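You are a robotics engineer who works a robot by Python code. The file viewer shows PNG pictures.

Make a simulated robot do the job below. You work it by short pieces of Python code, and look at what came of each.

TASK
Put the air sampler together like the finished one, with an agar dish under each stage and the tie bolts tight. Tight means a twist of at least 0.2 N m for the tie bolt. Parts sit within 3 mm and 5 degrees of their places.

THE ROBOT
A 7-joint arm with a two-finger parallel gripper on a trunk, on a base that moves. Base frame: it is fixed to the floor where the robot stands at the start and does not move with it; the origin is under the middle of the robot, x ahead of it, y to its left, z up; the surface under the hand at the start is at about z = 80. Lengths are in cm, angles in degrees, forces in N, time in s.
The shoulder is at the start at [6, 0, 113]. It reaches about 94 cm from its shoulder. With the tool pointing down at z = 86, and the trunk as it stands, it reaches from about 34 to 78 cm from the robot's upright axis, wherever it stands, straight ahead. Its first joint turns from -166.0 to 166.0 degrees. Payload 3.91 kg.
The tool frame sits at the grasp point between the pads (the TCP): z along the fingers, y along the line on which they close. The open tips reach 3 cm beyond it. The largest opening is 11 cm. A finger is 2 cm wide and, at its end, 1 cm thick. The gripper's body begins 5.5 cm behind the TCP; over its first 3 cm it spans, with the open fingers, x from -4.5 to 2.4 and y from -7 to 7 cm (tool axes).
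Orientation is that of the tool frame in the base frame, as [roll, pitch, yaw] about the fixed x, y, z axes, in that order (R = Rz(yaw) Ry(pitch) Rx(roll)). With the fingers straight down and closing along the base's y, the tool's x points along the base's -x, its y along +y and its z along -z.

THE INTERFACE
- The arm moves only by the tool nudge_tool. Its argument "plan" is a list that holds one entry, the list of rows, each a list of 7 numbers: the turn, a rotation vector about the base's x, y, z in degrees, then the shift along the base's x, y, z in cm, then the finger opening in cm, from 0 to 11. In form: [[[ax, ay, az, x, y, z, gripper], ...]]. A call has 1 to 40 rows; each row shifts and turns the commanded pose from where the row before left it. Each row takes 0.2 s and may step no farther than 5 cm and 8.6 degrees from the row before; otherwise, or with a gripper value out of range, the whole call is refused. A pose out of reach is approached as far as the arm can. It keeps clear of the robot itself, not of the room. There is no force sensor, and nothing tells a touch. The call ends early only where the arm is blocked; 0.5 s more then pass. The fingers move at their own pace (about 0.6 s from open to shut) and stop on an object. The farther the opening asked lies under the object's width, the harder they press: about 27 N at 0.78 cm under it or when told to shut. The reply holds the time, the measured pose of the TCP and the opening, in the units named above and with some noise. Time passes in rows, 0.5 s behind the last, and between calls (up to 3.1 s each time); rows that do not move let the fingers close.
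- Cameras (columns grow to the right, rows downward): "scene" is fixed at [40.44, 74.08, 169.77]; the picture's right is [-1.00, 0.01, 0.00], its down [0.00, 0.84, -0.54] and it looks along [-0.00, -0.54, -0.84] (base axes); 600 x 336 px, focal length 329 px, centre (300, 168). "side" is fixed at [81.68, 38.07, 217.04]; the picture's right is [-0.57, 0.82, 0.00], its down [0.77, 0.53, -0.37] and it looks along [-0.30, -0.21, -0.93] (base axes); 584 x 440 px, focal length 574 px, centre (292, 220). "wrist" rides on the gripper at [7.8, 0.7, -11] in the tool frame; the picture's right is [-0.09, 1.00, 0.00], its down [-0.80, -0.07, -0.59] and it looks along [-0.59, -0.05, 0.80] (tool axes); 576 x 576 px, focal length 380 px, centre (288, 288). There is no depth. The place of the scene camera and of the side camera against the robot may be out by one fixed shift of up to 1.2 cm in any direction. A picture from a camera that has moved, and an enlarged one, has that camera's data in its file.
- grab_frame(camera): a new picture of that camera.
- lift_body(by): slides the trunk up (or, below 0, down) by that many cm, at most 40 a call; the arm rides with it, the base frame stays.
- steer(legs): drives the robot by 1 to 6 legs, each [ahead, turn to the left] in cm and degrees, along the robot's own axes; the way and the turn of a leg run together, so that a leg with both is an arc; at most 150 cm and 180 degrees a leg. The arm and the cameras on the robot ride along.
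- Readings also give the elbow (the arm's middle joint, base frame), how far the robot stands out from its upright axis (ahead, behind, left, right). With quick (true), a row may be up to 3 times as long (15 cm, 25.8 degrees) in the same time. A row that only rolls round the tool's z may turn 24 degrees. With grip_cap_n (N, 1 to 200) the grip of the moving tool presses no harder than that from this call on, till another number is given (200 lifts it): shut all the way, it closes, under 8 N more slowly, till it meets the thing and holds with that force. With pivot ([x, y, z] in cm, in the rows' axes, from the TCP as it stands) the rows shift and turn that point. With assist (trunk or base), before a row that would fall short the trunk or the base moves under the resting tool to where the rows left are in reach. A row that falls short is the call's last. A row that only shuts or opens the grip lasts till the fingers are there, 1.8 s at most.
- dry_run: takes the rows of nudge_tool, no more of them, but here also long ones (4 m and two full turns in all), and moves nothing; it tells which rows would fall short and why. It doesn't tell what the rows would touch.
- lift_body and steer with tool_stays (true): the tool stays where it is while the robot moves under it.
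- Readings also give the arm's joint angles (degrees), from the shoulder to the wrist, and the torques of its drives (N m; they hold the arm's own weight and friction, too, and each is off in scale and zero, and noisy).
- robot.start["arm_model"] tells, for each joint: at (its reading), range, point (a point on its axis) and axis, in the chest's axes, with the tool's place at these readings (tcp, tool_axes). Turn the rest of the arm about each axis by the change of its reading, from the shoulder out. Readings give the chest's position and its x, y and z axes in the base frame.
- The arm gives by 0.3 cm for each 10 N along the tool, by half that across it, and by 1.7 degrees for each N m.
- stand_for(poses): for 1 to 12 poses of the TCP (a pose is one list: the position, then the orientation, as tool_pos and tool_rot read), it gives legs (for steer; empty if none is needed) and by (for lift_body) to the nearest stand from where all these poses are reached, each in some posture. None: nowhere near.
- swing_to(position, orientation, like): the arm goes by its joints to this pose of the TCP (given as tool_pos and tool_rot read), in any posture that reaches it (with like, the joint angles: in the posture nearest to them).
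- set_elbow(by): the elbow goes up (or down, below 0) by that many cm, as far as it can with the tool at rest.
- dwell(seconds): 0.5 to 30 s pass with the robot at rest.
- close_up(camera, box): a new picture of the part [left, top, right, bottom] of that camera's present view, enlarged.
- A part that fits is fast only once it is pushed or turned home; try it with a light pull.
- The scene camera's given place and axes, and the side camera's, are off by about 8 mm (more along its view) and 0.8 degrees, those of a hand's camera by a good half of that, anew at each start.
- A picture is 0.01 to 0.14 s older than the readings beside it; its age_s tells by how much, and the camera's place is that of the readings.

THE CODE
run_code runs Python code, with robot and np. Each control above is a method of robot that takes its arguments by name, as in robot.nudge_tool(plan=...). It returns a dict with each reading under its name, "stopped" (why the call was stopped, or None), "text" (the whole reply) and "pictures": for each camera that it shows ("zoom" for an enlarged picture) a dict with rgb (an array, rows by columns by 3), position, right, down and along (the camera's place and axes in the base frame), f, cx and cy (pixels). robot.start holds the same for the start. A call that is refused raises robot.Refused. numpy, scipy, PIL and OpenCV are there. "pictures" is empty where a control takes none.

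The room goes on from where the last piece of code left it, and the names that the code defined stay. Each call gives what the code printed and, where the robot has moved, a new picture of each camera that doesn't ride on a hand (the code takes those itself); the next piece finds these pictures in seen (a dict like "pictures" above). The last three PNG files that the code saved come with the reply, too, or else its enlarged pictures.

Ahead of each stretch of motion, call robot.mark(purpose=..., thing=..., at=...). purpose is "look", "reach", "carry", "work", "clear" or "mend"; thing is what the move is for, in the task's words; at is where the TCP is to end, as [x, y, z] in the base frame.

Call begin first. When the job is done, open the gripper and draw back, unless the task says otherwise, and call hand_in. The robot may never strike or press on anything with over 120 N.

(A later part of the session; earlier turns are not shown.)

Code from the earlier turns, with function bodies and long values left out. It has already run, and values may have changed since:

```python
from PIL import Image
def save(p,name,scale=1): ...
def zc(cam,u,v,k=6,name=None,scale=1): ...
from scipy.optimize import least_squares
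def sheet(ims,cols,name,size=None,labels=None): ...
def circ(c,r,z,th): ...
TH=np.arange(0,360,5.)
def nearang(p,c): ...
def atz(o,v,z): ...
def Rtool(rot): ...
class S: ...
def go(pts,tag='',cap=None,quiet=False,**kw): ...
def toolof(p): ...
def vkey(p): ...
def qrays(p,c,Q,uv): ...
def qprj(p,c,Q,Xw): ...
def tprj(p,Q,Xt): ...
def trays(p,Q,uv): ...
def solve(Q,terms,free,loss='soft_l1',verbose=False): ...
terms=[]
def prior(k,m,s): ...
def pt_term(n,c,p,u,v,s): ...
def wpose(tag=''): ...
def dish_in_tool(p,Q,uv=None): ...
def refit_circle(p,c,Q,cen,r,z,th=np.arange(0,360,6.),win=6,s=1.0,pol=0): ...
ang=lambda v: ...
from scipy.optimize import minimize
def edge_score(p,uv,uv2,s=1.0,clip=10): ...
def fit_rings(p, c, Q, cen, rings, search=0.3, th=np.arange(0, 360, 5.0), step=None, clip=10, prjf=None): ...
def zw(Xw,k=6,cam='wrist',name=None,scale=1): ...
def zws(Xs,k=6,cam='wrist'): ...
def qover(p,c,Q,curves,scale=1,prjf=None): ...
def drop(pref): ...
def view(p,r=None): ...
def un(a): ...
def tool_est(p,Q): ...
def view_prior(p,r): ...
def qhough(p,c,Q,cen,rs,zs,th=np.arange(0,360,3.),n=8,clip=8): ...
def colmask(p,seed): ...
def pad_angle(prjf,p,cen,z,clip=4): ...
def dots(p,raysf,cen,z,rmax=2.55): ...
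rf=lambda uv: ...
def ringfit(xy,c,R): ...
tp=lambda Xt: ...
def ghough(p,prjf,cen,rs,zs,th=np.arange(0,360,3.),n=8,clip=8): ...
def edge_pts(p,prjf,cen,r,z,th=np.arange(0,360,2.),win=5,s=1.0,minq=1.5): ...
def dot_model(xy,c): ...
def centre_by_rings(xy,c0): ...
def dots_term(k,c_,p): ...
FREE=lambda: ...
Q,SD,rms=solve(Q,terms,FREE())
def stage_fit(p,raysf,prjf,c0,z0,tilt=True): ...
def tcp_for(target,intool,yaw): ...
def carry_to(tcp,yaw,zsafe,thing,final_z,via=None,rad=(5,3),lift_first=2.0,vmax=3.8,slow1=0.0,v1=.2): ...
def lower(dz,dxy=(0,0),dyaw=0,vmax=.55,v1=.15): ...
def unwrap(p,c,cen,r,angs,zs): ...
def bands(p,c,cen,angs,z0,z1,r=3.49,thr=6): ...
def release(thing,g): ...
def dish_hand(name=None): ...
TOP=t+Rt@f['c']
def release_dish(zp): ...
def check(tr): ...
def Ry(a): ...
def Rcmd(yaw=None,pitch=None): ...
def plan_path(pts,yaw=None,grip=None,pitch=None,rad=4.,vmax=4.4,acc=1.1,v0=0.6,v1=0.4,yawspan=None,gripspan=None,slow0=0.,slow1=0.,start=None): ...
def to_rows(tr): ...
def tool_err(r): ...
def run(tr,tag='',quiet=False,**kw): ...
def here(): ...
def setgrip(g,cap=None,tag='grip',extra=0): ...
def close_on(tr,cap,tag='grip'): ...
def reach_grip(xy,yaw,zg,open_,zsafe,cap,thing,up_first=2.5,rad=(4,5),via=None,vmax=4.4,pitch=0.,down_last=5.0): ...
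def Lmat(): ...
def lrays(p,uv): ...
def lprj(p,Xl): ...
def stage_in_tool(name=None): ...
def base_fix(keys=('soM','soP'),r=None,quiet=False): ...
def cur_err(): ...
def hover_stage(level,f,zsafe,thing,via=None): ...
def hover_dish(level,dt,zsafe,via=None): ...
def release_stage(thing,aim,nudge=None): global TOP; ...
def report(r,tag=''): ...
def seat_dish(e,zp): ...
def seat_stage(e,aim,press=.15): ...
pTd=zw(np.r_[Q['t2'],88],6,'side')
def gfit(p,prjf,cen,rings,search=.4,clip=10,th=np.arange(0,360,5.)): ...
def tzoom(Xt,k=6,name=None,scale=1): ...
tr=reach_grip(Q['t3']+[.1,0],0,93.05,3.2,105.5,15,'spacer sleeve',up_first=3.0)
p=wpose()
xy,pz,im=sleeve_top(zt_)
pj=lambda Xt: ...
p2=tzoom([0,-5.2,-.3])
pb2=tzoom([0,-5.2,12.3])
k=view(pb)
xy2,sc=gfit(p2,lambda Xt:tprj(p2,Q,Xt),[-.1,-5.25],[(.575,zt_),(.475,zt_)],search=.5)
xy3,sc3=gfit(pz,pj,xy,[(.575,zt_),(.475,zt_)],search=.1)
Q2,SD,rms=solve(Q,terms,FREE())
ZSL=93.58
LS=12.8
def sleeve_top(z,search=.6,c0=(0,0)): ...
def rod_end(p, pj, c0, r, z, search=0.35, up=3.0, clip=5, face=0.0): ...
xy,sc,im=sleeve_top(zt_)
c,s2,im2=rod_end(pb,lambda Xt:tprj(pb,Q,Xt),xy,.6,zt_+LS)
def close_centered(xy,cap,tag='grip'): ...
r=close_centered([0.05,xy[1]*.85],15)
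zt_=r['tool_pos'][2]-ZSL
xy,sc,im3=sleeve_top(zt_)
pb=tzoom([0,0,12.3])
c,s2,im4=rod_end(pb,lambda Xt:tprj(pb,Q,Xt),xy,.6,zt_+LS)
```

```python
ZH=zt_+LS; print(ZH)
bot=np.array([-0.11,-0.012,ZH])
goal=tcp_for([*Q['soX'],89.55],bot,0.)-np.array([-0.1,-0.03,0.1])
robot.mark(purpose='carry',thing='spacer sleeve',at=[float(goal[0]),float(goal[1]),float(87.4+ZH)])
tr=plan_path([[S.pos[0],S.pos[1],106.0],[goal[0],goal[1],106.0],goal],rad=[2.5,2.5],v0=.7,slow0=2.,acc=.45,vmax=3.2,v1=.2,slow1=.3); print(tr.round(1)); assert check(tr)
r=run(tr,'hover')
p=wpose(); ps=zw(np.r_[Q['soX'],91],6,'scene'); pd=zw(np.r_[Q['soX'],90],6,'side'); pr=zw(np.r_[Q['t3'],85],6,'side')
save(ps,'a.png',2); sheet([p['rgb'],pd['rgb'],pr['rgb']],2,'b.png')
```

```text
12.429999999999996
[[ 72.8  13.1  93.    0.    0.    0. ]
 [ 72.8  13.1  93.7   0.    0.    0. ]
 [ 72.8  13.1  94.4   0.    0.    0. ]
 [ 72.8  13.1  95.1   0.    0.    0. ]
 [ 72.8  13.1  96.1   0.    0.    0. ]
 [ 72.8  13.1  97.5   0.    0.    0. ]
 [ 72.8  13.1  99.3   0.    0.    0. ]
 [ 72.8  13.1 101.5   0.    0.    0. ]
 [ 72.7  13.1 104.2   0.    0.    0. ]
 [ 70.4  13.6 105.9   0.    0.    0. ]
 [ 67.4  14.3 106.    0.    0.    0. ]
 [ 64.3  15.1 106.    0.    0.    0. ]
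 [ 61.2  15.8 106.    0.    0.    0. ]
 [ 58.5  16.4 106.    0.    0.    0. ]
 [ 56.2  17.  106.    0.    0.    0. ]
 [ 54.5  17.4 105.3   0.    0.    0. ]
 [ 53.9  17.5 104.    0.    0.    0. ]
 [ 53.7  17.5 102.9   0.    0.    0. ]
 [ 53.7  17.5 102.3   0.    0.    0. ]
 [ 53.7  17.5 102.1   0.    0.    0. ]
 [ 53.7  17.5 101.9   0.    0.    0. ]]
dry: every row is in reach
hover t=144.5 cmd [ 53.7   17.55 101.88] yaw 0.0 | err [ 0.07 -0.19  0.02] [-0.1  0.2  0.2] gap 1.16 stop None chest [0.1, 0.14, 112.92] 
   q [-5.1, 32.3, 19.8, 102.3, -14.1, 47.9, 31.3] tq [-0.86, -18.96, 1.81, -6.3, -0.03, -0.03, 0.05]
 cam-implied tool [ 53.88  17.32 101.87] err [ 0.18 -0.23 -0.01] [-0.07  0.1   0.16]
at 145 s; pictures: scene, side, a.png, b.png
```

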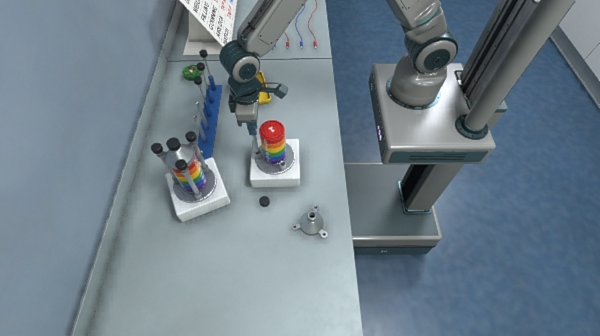

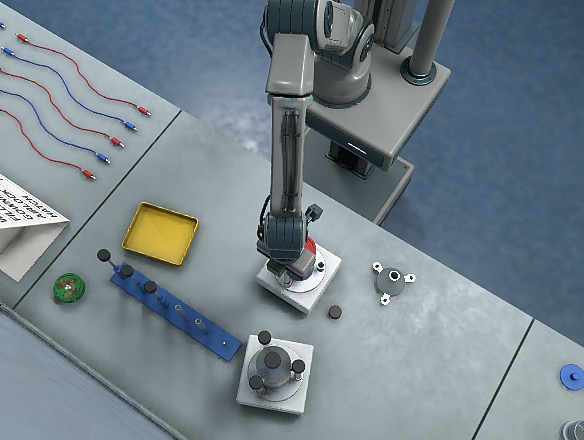

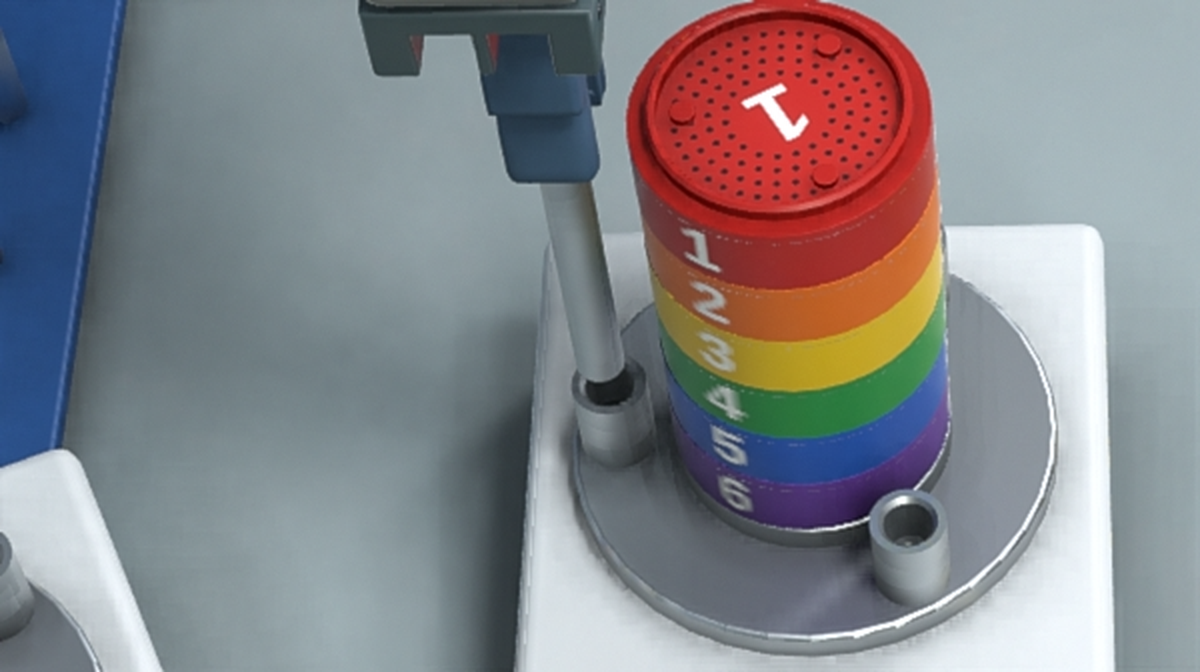

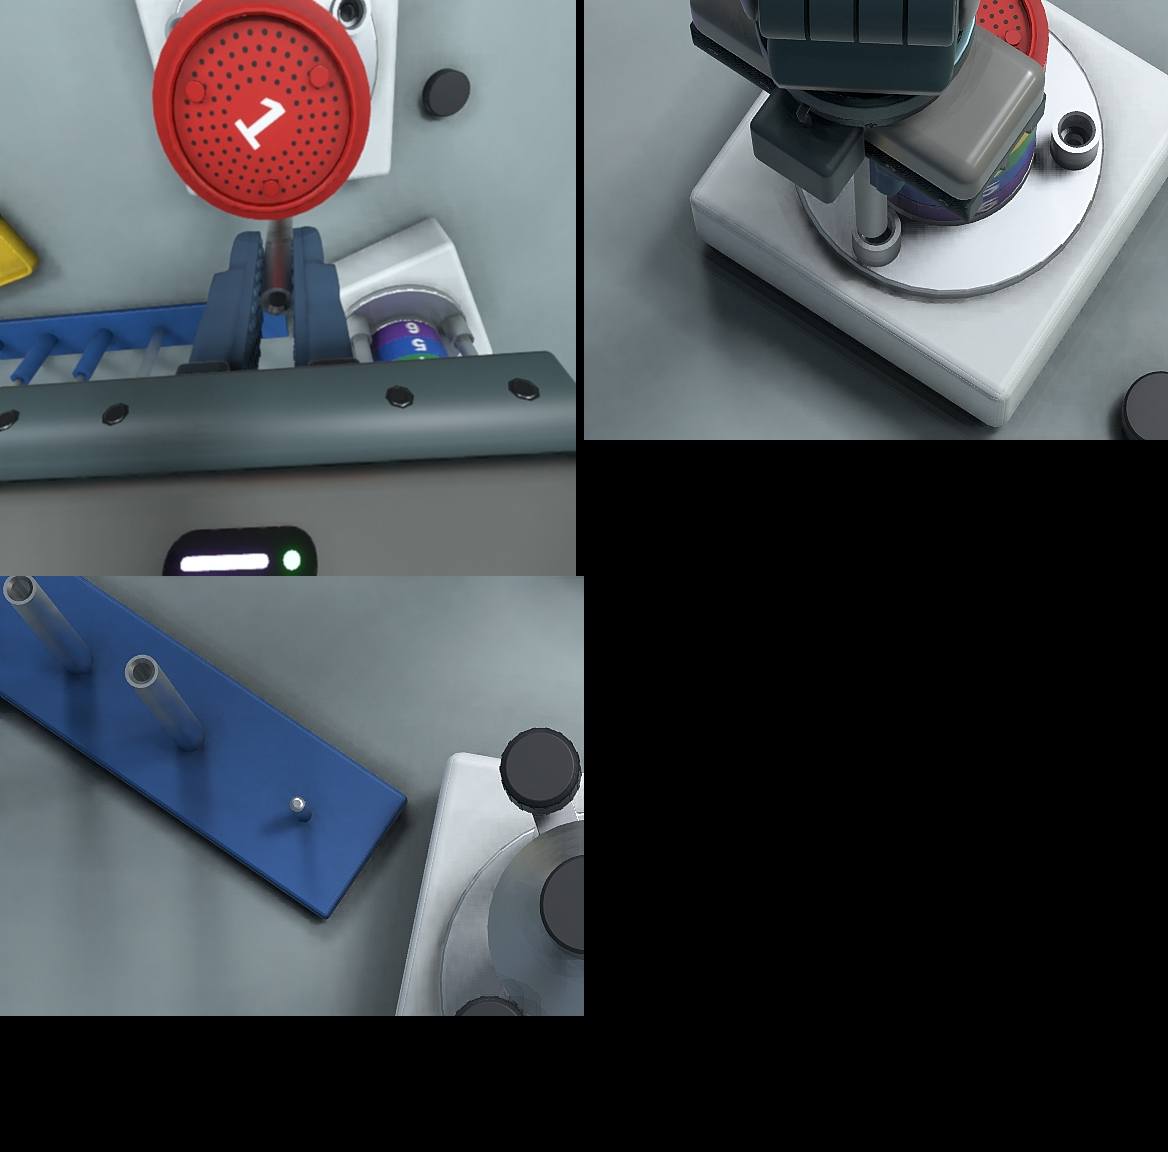

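```python
def top_fix(r=None):
    r=r or S.last; p=zw(TOP,2.3); k0=vkey(p); q=dict(Q); m=view_prior(p,r); q[k0]=m.copy()
    f=stage_fit(p,lambda uv:qrays(p,'wrist',q,uv),lambda Xw:qprj(p,'wrist',q,Xw),TOP[:2],TOP[2])
    Q[k0]=m+np.r_[0,0,0,TOP-f['c']]; t,Rt=tool_est(p,Q)
    print('  topfix: tool',t.round(3),'err',(t-S.pos).round(3),'n',f['n'],'rms %.2f'%f['rms'],'slope',f['slope'].round(2),'pad %.1f'%f['pad']); return t,Rt
t,Rt=top_fix(); xy,sc,im3=sleeve_top(zt_); print('top in tool',xy,sc,'pred foot',t+Rt@bot,'socket',Q['soX'])
ims=[]; foot={}
for c_,p_ in (('scene',ps),('side',pd)):
    pj=lambda Xw:qprj(p_,c_,Q,Xw); a=nearang(p_,Q['soX']); th=a+np.arange(-115,116,5.)
    so_,sc=gfit(p_,pj,Q['soX'],[(.95,Q['z_so'],th),(.748,Q['z_so'],th)],search=.12)
    zf=t[2]-ZH
    class _: pass
    pjf=lambda Xl:pj(np.c_[Xl[:,0],Xl[:,1],2*zf-Xl[:,2]])
    c,s2,im=rod_end(p_,pjf,(t+Rt@bot)[:2],.6,zf,face=a,search=.3,clip=10)
    print(c_,'socket shift',so_-Q['soX'],round(sc,2),'foot',c,round(s2,2),'foot - socket',c-so_); foot[c_]=(p_,pj(np.r_[c-(so_-Q['soX']),zf]))
    im=qover(p_,c_,Q,[circ(so_,.95,Q['z_so'],th),circ(c,.6,zf,a+np.arange(-80,81,10.))],3); u,v=pj(np.r_[so_,89.5])*3; ims.append(im[int(v)-250:int(v)+250,int(u)-250:int(u)+250])
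s=least_squares(lambda x:np.concatenate([qprj(foot[c][0],c,Q,x)-foot[c][1] for c in foot]),[*Q['soX'],89.5]); print('foot 3d',s.x,s.fun,'in tool',Rt.T@(s.x-t))
sheet(ims,2,'a.png')
```

```text
topfix: tool [ 53.781  17.419 101.885] err [ 0.077 -0.13   0.005] n 99 rms 0.12 slope [0.01 0.  ] pad 0.9
top in tool [-0.079 -0.006] 0.8004984439373778 pred foot [53.858 17.389 89.454] socket [53.714 17.508]
scene socket shift [ 0.059 -0.02 ] 0.86 foot [53.889 17.19 ] 0.94 foot - socket [ 0.116 -0.297]
side socket shift [0.011 0.036] 0.88 foot [54.001 17.574] 0.9 foot - socket [0.276 0.03 ]
foot 3d [53.941 17.505 89.662] [-3.086  2.399 -0.025 -2.98 ] in tool [-0.193  0.104 12.222]
at 145 s; pictures: a.png
```

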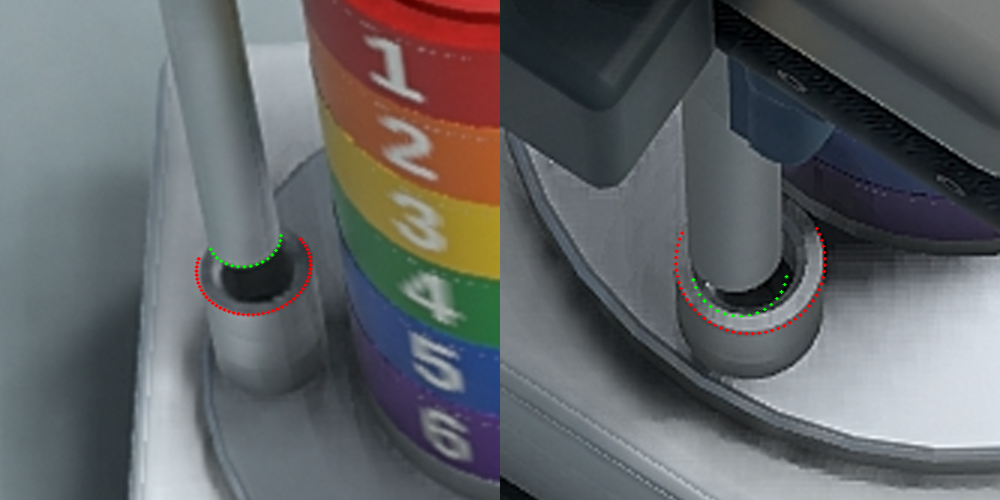

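```python
ims=[]; foot={}
for c_,p_ in (('scene',ps),('side',pd)):
    pj=lambda Xw:qprj(p_,c_,Q,Xw); a=nearang(p_,Q['soX']); zf=89.72
    pjf=lambda Xl:pj(np.c_[Xl[:,0],Xl[:,1],2*zf-Xl[:,2]])
    c,s2,im=rod_end(p_,pjf,[53.84,17.39],.6,zf,face=a,search=.075,clip=10)
    print(c_,'foot',c,round(s2,2),'foot - socket',c-Q['soX']); foot[c_]=(p_,pj(np.r_[c,zf]))
    im=qover(p_,c_,Q,[circ(Q['soX'],.95,Q['z_so'],TH[::2]),circ(c,.6,zf,a+np.arange(-90,91,15.))],5); u,v=pj(np.r_[so_,89.5])*5; ims.append(im[int(v)-280:int(v)+280,int(u)-280:int(u)+280])
s=least_squares(lambda x:np.concatenate([qprj(foot[c][0],c,Q,x)-foot[c][1] for c in foot]),[*Q['soX'],89.5]); print('foot 3d',s.x,s.fun,'in tool',Rt.T@(s.x-t))
sheet(ims,2,'a.png')
```

```text
scene foot [53.845 17.379] 0.94 foot - socket [ 0.131 -0.129]
side foot [53.872 17.397] 0.93 foot - socket [ 0.158 -0.111]
foot 3d [53.861 17.389 89.714] [-0.313  0.243 -0.002 -0.302] in tool [-0.112 -0.012 12.171]
at 145 s; pictures: a.png
```

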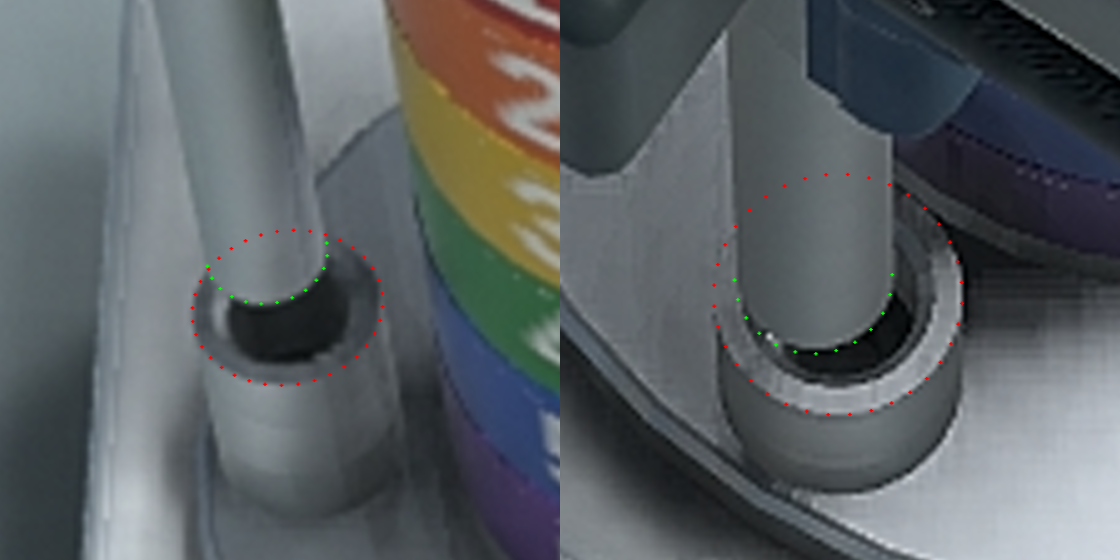

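```python
def insert(dxy,depth,first=0.35,v=.3,dyaw=0.,tag='insert'):
    a=here(); b=a.copy(); b[:2]+=dxy; b[2]-=first*.5; b[3]+=dyaw; c_=b.copy(); c_[2]-=first*.5
    n=int(np.ceil((depth-first)/v)); rows=[a,b,c_]
    for i in range(n):
        x=c_.copy(); x[2]-=(depth-first)*(i+1)/n; rows.append(x)
    return run(np.array(rows),tag)
r=insert(np.array([-0.15,0.11]),2.25)
t,Rt=top_fix(); xy,sc,im3=sleeve_top(zt_); print('top in tool',xy,sc,'top world',t+Rt@np.r_[xy,zt_],Q['soX'])
ps=zw(np.r_[Q['soX'],92],6,'scene'); save(ps,'a.png',1.5)
```

```text
insert t=146.7 cmd [53.55 17.66 99.63] yaw 0.0 | err [-0.02 -0.21  0.18] [-0.1 -0.1  0.2] gap 1.16 stop None chest [0.08, 0.13, 112.93] 
   q [-6.0, 33.9, 18.9, 103.6, -15.0, 44.8, 32.4] tq [-0.36, -17.14, 2.12, -5.35, 0.16, 0.05, -0.03]
  topfix: tool [53.476 17.552 99.784] err [-0.078 -0.108  0.154] n 99 rms 0.14 slope [0.04 0.03] pad 0.9
top in tool [-0.072 -0.006] 0.7917526655397298 top world [ 53.548  17.547 100.155] [53.714 17.508]
at 147 s; pictures: scene, side, a.png
```

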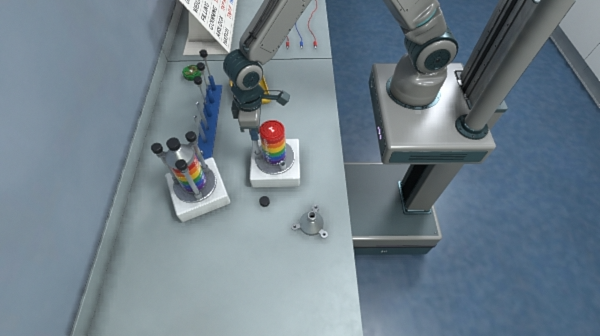

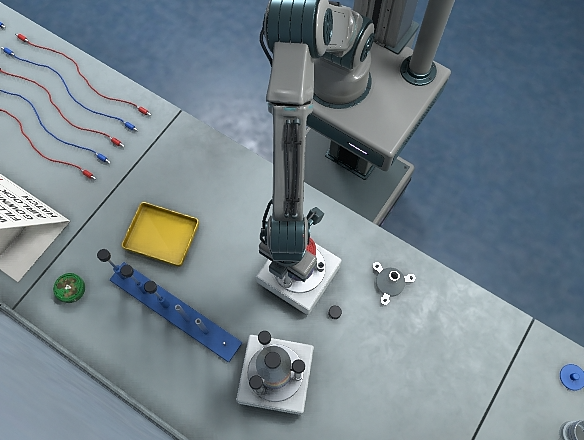

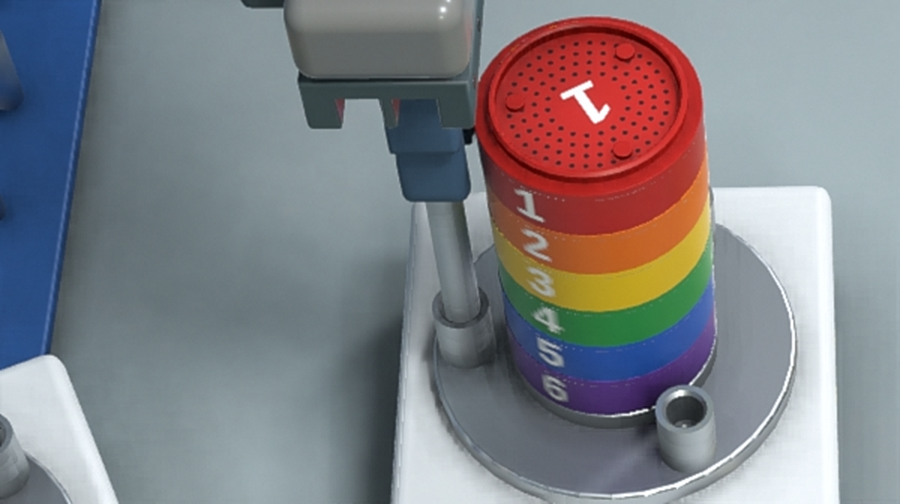

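```python
robot.mark(purpose='work',thing='spacer sleeve',at=[53.62,17.5,99.6])
r=go([S.pos+[0.15,-0.03,-0.35]],vmax=.2,acc=.1,v0=.15,v1=.15)
t,Rt=top_fix(); xy,sc,im3=sleeve_top(zt_); print('top in tool',xy,sc,'top world',t+Rt@np.r_[xy,zt_],Q['soX'])
```

```text
t=147.5 cmd [53.7  17.63 99.28] yaw 0.0 | err [-0.02 -0.1   0.3 ] [-0.1  0.1  0.1] gap 1.16 stop None chest [-0.0, -0.01, 112.82] 
   q [-6.0, 34.3, 18.9, 103.2, -15.0, 45.1, 32.3] tq [-0.59, -15.83, 1.92, -4.18, 0.11, -0.25, -0.01]
  topfix: tool [53.617 17.517 99.694] err [-0.087 -0.112  0.414] n 99 rms 0.14 slope [0.03 0.04] pad 0.9
top in tool [-0.082 -0.007] 0.8279472992698018 top world [ 53.699  17.51  100.064] [53.714 17.508]
at 148 s; pictures: scene, side, 492_zoom.png, 494_zoom.png
```

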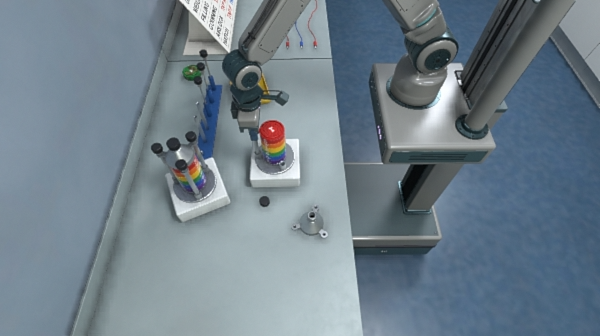

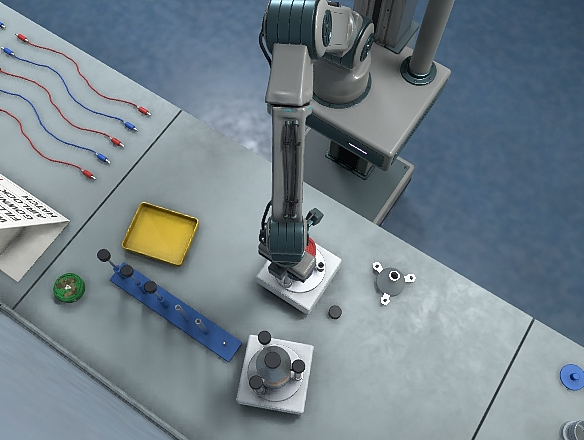

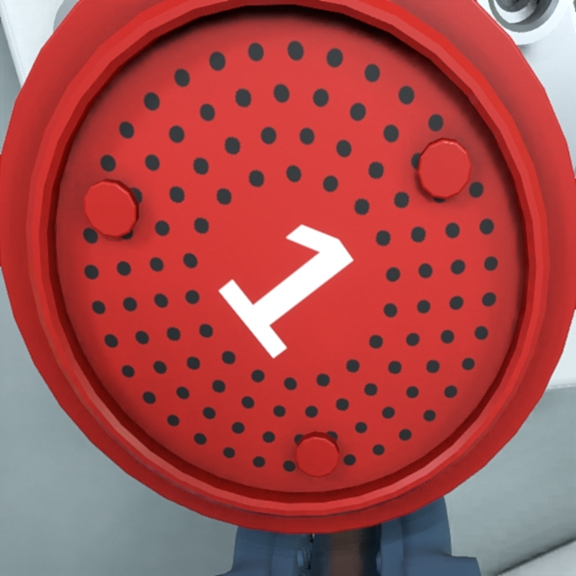

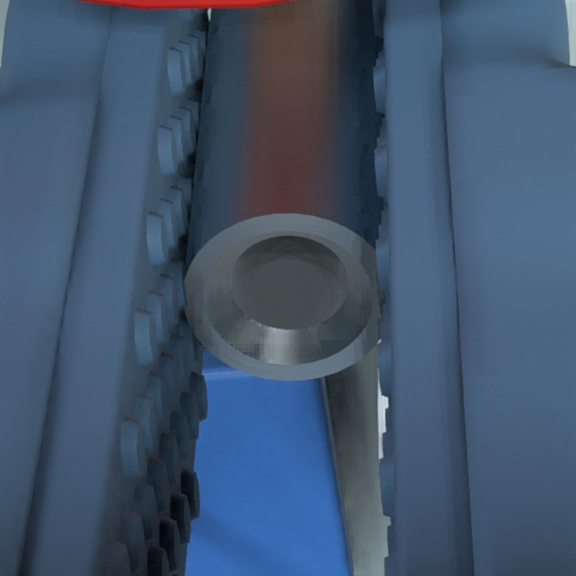

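```python
def sleeve_world(key,z=100.08):
    p=zw(np.r_[Q[key],z],6); pj=lambda Xw:qprj(p,'wrist',Q,Xw)
    xy,sc=gfit(p,pj,Q[key],[(.6,z),(.48,z)],search=.4,clip=6); print('  sleeve top off its socket',xy-Q[key],round(sc,2)); return xy
r=release('spacer sleeve',2.6)
t,Rt=top_fix(); xy=sleeve_world('soX'); assert np.linalg.norm(xy-Q['soX'])<.3
tr=reach_grip(Q['t2']+[.1,.15],-59,93.0,3.2,105.5,15,'spacer sleeve',up_first=4.5,rad=(2.5,5),down_last=6.); print(tr.round(1)); assert check(tr)
r=run(np.r_[tr,[tr[-1]]],'at sleeve')
ZSL=93.55; zt_=r['tool_pos'][2]-ZSL
xy,sc,im=sleeve_top(zt_); print(zt_,xy,sc); p=wpose(); sheet([p['rgb'],im],2,'a.png')
```

```text
release t=148.2 cmd [53.7  17.63 99.28] yaw 0.0 | err [-0.12 -0.14  0.02] [-0.1  0.1  0.2] gap 2.55 stop None chest [0.04, 0.02, 112.8] 
   q [-6.1, 34.5, 18.7, 103.4, -15.1, 44.6, 32.4] tq [-0.66, -19.2, 1.65, -5.96, -0.08, -0.08, 0.03]
  topfix: tool [53.579 17.569 99.319] err [-0.125 -0.061  0.039] n 99 rms 0.14 slope [ 0.05 -0.02] pad 0.9
  sleeve top off its socket [ 0.003 -0.011] 0.93
[[ 53.7  17.6  99.3   0.    2.6   0. ]
 [ 53.7  17.6 100.5   0.    2.6   0. ]
 [ 53.7  17.6 102.6   0.    2.6   0. ]
 [ 54.8  17.  105.1  -2.4   2.6   0. ]
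 [ 58.1  15.3 105.5  -9.4   2.7   0. ]
 [ 61.   13.8 105.5 -17.3   2.8   0. ]
 [ 63.6  12.4 105.5 -25.2   2.9   0. ]
 [ 66.1  11.1 105.5 -33.1   2.9   0. ]
 [ 68.7   9.7 105.5 -41.    3.    0. ]
 [ 71.3   8.3 104.4 -48.9   3.1   0. ]
 [ 72.7   7.6 101.  -56.3   3.2   0. ]
 [ 73.    7.5  97.7 -59.    3.2   0. ]
 [ 73.    7.5  95.2 -59.    3.2   0. ]
 [ 73.    7.5  93.7 -59.    3.2   0. ]
 [ 73.    7.5  93.  -59.    3.2   0. ]]
dry: every row is in reach
at sleeve t=151.5 cmd [72.97  7.45 93.  ] yaw -59.0 | err [-0.29 -0.08  0.07] [ 0.19 -0.12 -0.1 ] gap 3.17 stop None chest [0.05, 0.03, 112.81] 
   q [-4.0, 61.0, 4.6, 59.6, -4.5, 59.4, 67.7] tq [-0.55, -27.28, 0.69, -7.29, 0.0, -0.08, -0.02]
-0.480000000000004 [-0.052  0.061] 0.8583908328218695
 cam-implied tool [72.76  7.41 93.08] err [-0.21 -0.04  0.08] [ 0.13 -0.09 -0.12]
at 151 s; pictures: scene, side, a.png
```

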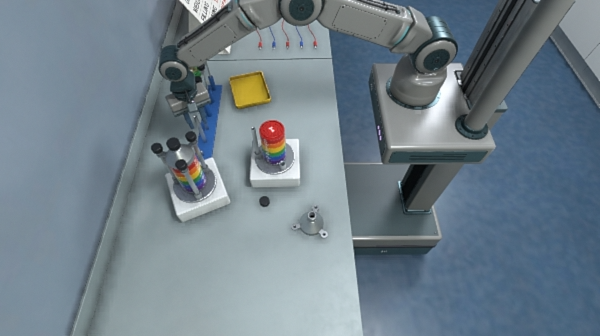

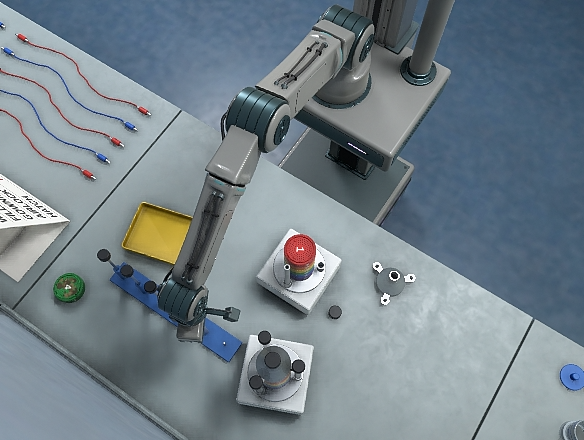

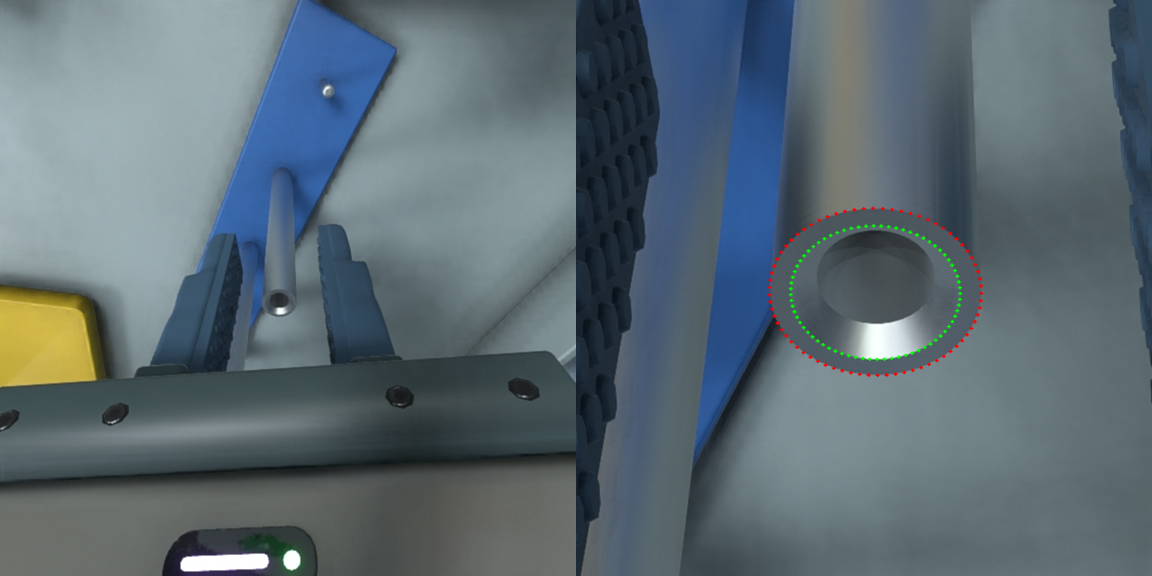

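```python
LV=12.55
def sleeve_hand():
    xy,sc,im3=sleeve_top(zt_,search=.3); pb=tzoom([0,0,zt_+LV]); c,s2,im4=rod_end(pb,lambda Xt:tprj(pb,Q,Xt),xy,.6,zt_+LV,search=.2)
    print('  sleeve top',xy,round(sc,2),'foot',c,round(s2,2)); return xy,c,[im3,im4]
def carry_sleeve(key,c,via):
    bot=np.r_[c,zt_+LV]; goal=tcp_for([*Q[key],89.65],bot,S.yaw)-np.array([-0.05,-0.07,0.05])
    robot.mark(purpose='carry',thing='spacer sleeve',at=[float(goal[0]),float(goal[1]),float(100.08+zt_)])
    pts=[[S.pos[0],S.pos[1],104.5]]+[[*v,104.5] for v in via]+[[goal[0],goal[1],104.5],goal]
    tr=plan_path(pts,rad=[5]+[5]*len(via)+[1.5],v0=.7,slow0=1.5,acc=.55,vmax=3.6,v1=.2,slow1=.3); assert check(tr)
    d=np.linalg.norm(tr[:,:2]-Q['cb'],axis=1); print('min dist to axis',d.min().round(2),len(tr))
    return run(tr,'hover')
r=close_centered([0,xy[1]*.8],15); zt_=(zt_+r['tool_pos'][2]-ZSL)/2
xy,c,ims=sleeve_hand(); assert np.linalg.norm(xy-c)<.15
r=carry_sleeve('soP',c,[(61,20),(48,28)])
p=wpose(); t,Rt=top_fix(); pz=zw(np.r_[Q['soP'],89.2],6); sheet([p['rgb'],pz['rgb']]+ims,2,'a.png')
```

```text
grip t=153.3 cmd [73.01  7.48 93.  ] yaw -59.0 | err [-0.29 -0.12  0.05] [ 0.19 -0.12 -0.1 ] gap 1.07 stop None chest [-0.01, -0.05, 112.89] 
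   q [-4.0, 61.1, 4.7, 59.4, -4.5, 59.5, 67.6] tq [-0.96, -26.32, 0.44, -7.53, -0.04, 0.06, 0.06]
  sleeve top [-0.046  0.005] 0.8 foot [-0.156 -0.004] 0.87
dry: every row is in reach
min dist to axis 5.19 23
hover t=158.0 cmd [ 46.11  21.91 101.66] yaw -59.0 | err [-0.18 -0.17  0.05] [ 0.24 -0.21 -0.  ] gap 1.07 stop None chest [0.09, -0.11, 113.07] 
   q [-23.5, 25.0, 6.0, 113.6, -3.7, 41.5, 90.7] tq [-0.23, -17.07, 0.49, -6.01, -0.02, -0.07, -0.03]
 cam-implied tool [ 46.03  21.67 101.59] err [-0.09 -0.24 -0.07] [ 0.16 -0.11 -0.1 ]
  topfix: tool [ 45.992  21.735 101.754] err [-0.119 -0.172  0.094] n 18 rms 0.31 slope [ 0.31 -0.26] pad -59.2
at 158 s; pictures: scene, side, a.png
```

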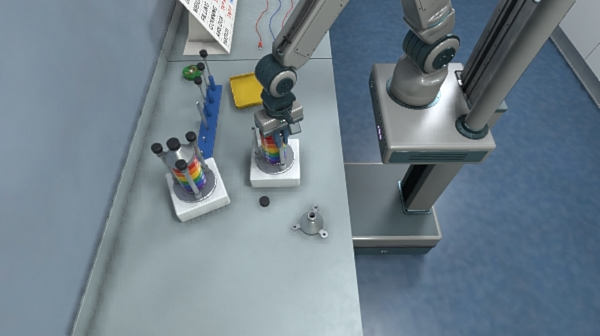

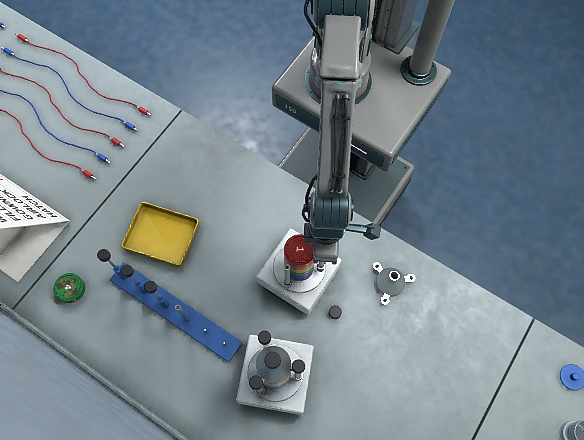

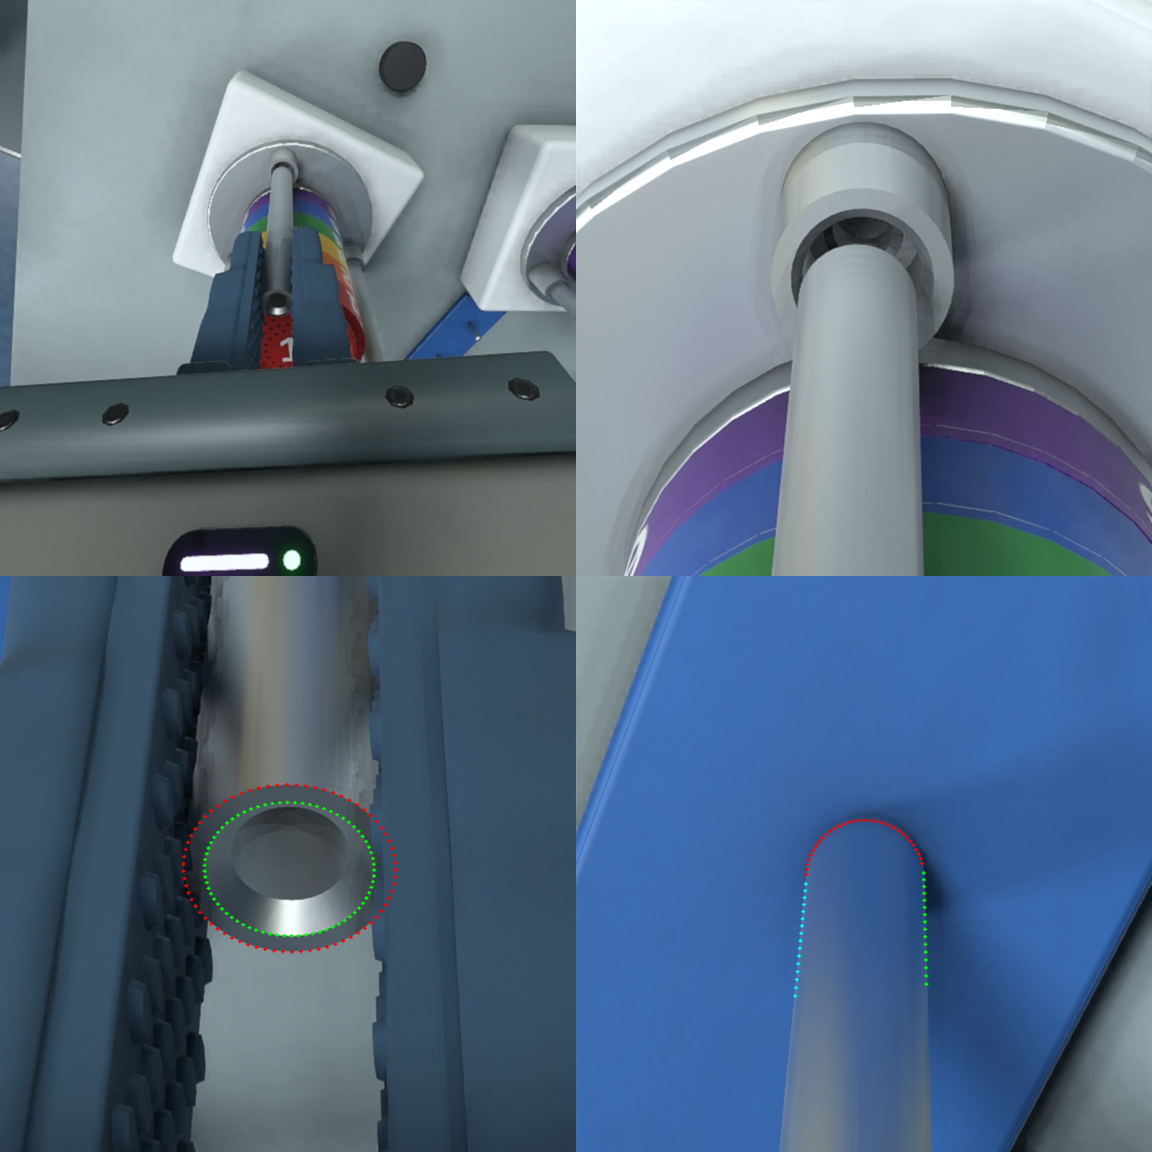

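```python
def sleeve_vs_socket(key,c):
    r=S.last; pz=zw(np.r_[Q[key],89.2],6); tz=0.75*r['tool_pos'][2]+0.25*toolof(pz)[0][2]; pj=lambda Xt:tprj(pz,Q,Xt); zs=tz-Q['z_so']; th=np.arange(-110,111,5.)
    so_,sc=gfit(pz,pj,c,[(.95,zs,th),(.748,zs,th)],search=.45,clip=6)
    c2,s2,im=rod_end(pz,pj,c,.6,zt_+LV,search=.05,clip=6)
    Rt=Rtool(r['tool_rot']); d=Rt@(np.r_[so_,zs]-np.r_[c2,zt_+LV]); print('  socket',so_,round(sc,2),'foot',c2,round(s2,2),'to go (world)',d)
    im=qover(pz,None,None,[circ(so_,.95,zs,th),circ(so_,.748,zs,th),circ(c2,.6,zt_+LV,th)],prjf=pj); Image.fromarray(im).save('a.png'); return d
d=sleeve_vs_socket('soP',c); print('by top fix',np.r_[Q['soP'],89]-(t+Rt@np.r_[c,zt_+LV]))
ps=zw(np.r_[Q['soP'],91],6,'scene'); pd=zw(np.r_[Q['soP'],90],6,'side'); ims=[]
ft=np.r_[Q['soP'],89]-d
for c_,p_ in (('scene',ps),('side',pd)):
    a=nearang(p_,Q['soP']); im=qover(p_,c_,Q,[circ(Q['soP'],.95,Q['z_so'],TH[::2]),circ(ft,.6,ft[2],a+np.arange(-90,91,15.))],5); u,v=qprj(p_,c_,Q,np.r_[Q['soP'],89.5])*5; ims.append(im[int(v)-280:int(v)+280,int(u)-280:int(u)+280])
sheet(ims,2,'b.png')
```

```text
socket [-0.097  0.043] 0.9 foot [-0.097 -0.006] 0.95 to go (world) [ 0.044  0.028 -0.625]
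by top fix [ 0.036  0.06  -0.694]
at 158 s; pictures: a.png, b.png
```

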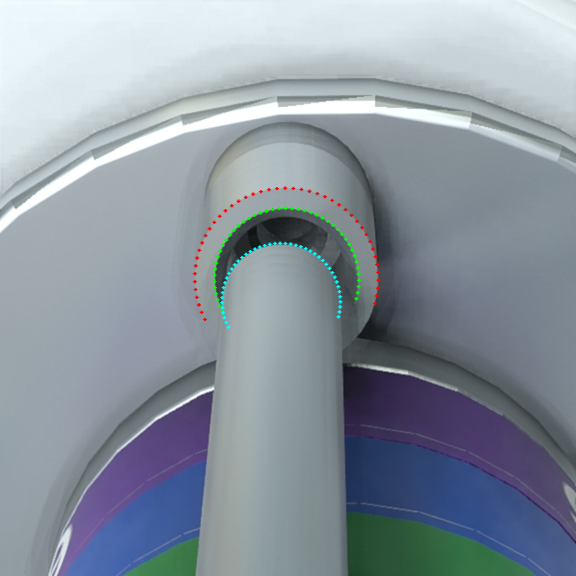

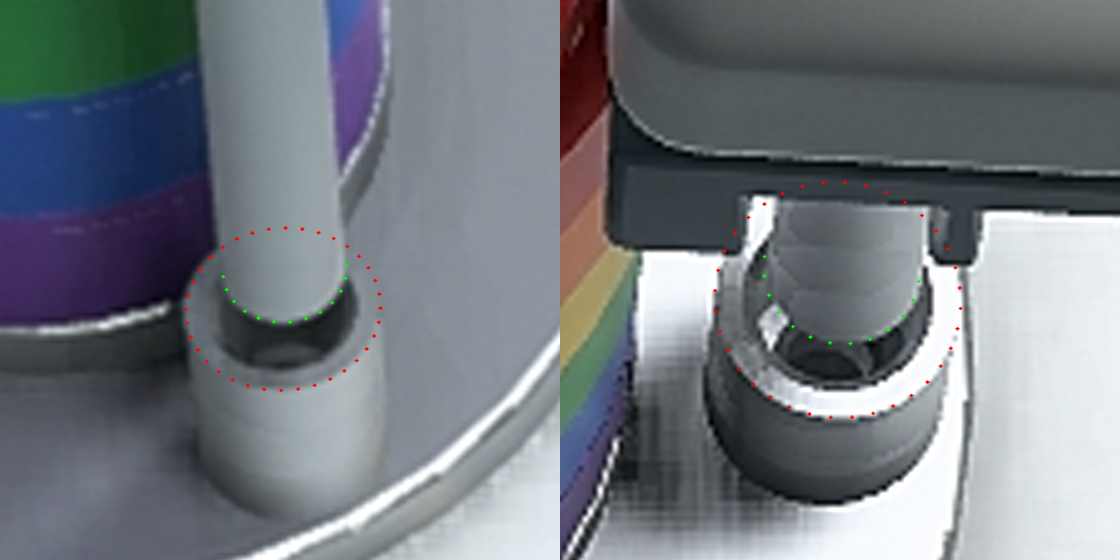

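```python
r=insert(np.array([0.03,0.0]),2.43)
t,Rt=top_fix(); xy,sc,im3=sleeve_top(zt_,search=.3); print('top in tool',xy,sc,'top world',t+Rt@np.r_[xy,zt_],np.array(r['tool_pos'])+Rt@np.r_[xy,zt_],Q['soP'])
ps=zw(np.r_[Q['soP'],93],6,'scene'); save(ps,'a.png',1.5)
```

```text
insert t=160.2 cmd [46.14 21.91 99.23] yaw -59.0 | err [-0.05 -0.18  0.35] [ 0.14 -0.03 -0.2 ] gap 1.07 stop None chest [0.04, -0.14, 113.08] 
   q [-23.9, 27.4, 5.6, 114.0, -4.0, 38.7, 91.1] tq [-0.39, -14.39, 0.89, -4.05, 0.11, -0.18, -0.04]
  topfix: tool [46.074 21.761 99.649] err [-0.067 -0.146  0.419] n 11 rms 0.51 slope [-0.51 -0.3 ] pad -59.5
top in tool [-0.046  0.007] 0.734152430432881 top world [ 46.103  21.724 100.139] [ 46.119  21.693 100.07 ] [46.138 21.701]
at 160 s; pictures: scene, side, a.png
```

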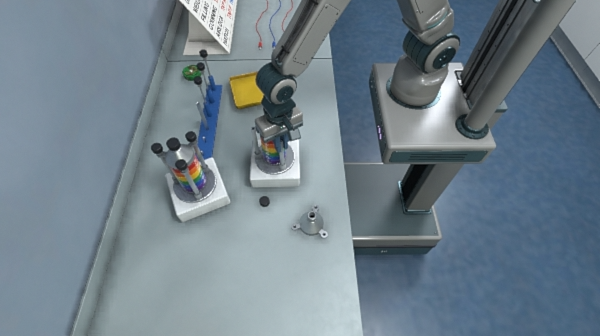

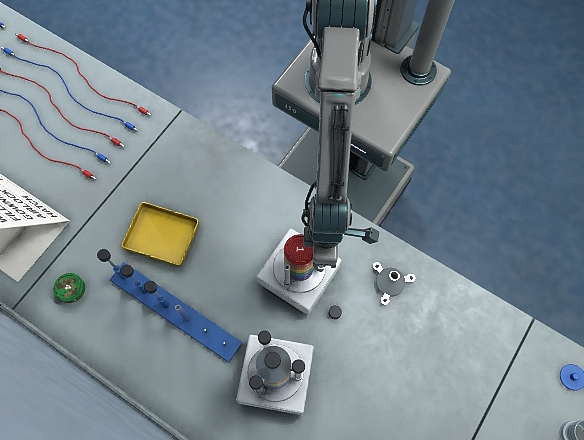

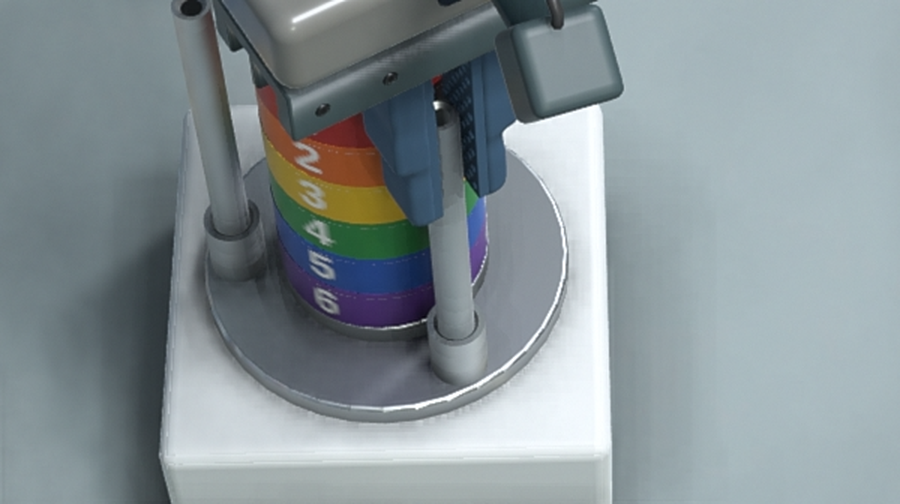

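```python
r=release('spacer sleeve',2.6)
p=robot.grab_frame(camera='wrist')['pictures']['wrist']; Q[vkey(p)]=view_prior(p,r); xy=sleeve_world('soP'); assert np.linalg.norm(xy-Q['soP'])<.3
tr=reach_grip(Q['t1']+[.2,.15],61,93.0,3.2,106.5,15,'spacer sleeve',up_first=4.8,rad=(2.5,5),down_last=6.); print(tr.round(1)); assert check(tr)
r=run(np.r_[tr,[tr[-1]]],'at sleeve')
zt_=r['tool_pos'][2]-ZSL
xy,sc,im=sleeve_top(zt_); print(zt_,xy,sc); p=wpose(); sheet([p['rgb'],im],2,'a.png')
```

```text
release t=160.9 cmd [46.14 21.91 99.23] yaw -59.0 | err [-0.13 -0.12  0.04] [ 0.14 -0.03 -0.2 ] gap 2.58 stop None chest [0.07, -0.12, 113.06] 
   q [-24.0, 27.6, 5.6, 114.2, -4.0, 38.3, 91.1] tq [-0.56, -17.75, 0.45, -5.49, -0.04, -0.1, -0.02]
  sleeve top off its socket [-0.092  0.017] 0.77
[[ 46.1  21.9  99.2 -59.    2.6   0. ]
 [ 46.1  21.9 100.4 -59.    2.6   0. ]
 [ 46.1  21.9 102.4 -59.    2.6   0. ]
 [ 46.4  21.7 105.3 -56.9   2.6   0. ]
 [ 48.9  19.9 106.5 -49.7   2.6   0. ]
 [ 51.2  18.2 106.5 -41.9   2.7   0. ]
 [ 53.3  16.7 106.5 -34.2   2.7   0. ]
 [ 55.1  15.3 106.5 -26.5   2.8   0. ]
 [ 56.9  14.  106.5 -18.8   2.8   0. ]
 [ 58.6  12.7 106.5 -11.1   2.8   0. ]
 [ 60.3  11.5 106.5  -3.4   2.9   0. ]
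 [ 62.   10.3 106.5   4.4   2.9   0. ]
 [ 63.6   9.  106.5  12.1   3.    0. ]
 [ 65.3   7.8 106.5  19.8   3.    0. ]
 [ 67.1   6.5 106.5  27.5   3.    0. ]
 [ 69.    5.1 106.5  35.2   3.1   0. ]
 [ 70.9   3.7 106.   42.9   3.1   0. ]
 [ 72.5   2.5 104.   50.6   3.1   0. ]
 [ 73.1   2.  100.7  58.2   3.2   0. ]
 [ 73.2   2.   97.5  61.    3.2   0. ]
 [ 73.2   2.   95.2  61.    3.2   0. ]
 [ 73.2   2.   93.7  61.    3.2   0. ]
 [ 73.2   2.   93.   61.    3.2   0. ]]
dry: every row is in reach
at sleeve t=165.7 cmd [73.2   1.99 93.  ] yaw 61.0 | err [-0.16 -0.09 -0.08] [0.05 0.09 0.  ] gap 3.18 stop None chest [0.08, -0.12, 113.06] 
   q [10.2, 63.5, 25.6, 59.5, -25.8, 62.1, -46.4] tq [-0.27, -27.12, 2.96, -6.67, -0.08, -0.09, 0.04]
-0.6299999999999955 [ 0.287 -0.017] 0.9198435430933128
 cam-implied tool [73.16  2.17 92.89] err [-0.04  0.18 -0.11] [ 0.13  0.12 -0.01]
at 166 s; pictures: scene, side, a.png
```

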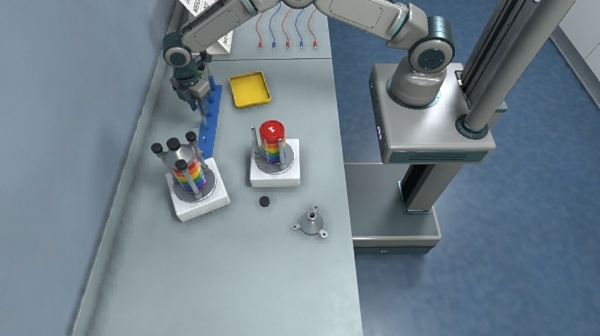

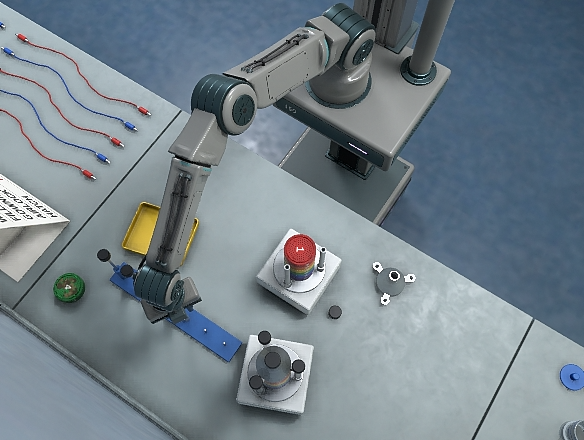

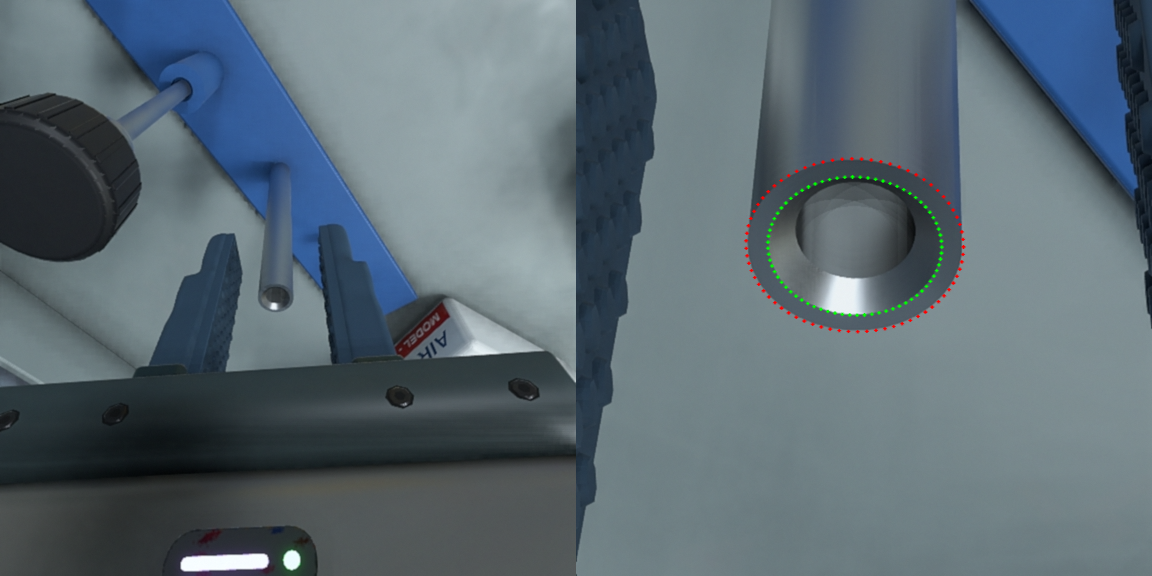

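```python
pl_=zc('wrist',440,325,5); pk=zc('wrist',110,160,2.4); Q[vkey(pk)]=view_prior(pk,r); rk=r
r=close_centered([0.2,xy[1]*.8],15); zt_=(zt_+r['tool_pos'][2]-ZSL)/2
xy,c,ims=sleeve_hand(); assert np.linalg.norm(xy-c)<.2
r=carry_sleeve('soM',c,[(47.5,6.0)])
d=sleeve_vs_socket('soM',c)
sheet([pl_['rgb'],pk['rgb']],2,'b.png')
```

```text
grip t=167.6 cmd [73.12  1.81 93.  ] yaw 61.0 | err [-0.04 -0.11 -0.11] [0.05 0.09 0.  ] gap 1.04 stop None chest [0.09, -0.12, 113.06] 
   q [10.5, 63.5, 25.6, 59.6, -25.8, 62.1, -46.6] tq [-0.8, -26.07, 3.2, -7.18, -0.03, 0.0, 0.01]
  sleeve top [-0.035  0.016] 0.75 foot [-0.035  0.007] 0.88
dry: every row is in reach
min dist to axis 4.95 22
hover t=172.2 cmd [ 46.33  13.08 101.51] yaw 61.0 | err [-0.23 -0.23  0.05] [0.05 0.09 0.  ] gap 1.04 stop None chest [0.09, -0.11, 113.08] 
   q [9.4, 24.6, 32.3, 119.9, -19.7, 40.8, -25.3] tq [-0.83, -14.48, 1.93, -5.34, -0.1, -0.05, 0.07]
  socket [-0.133 -0.064] 0.81 foot [-0.012  0.006] 0.92 to go (world) [ 0.119  0.073 -0.644]
at 172 s; pictures: scene, side, a.png, b.png
```

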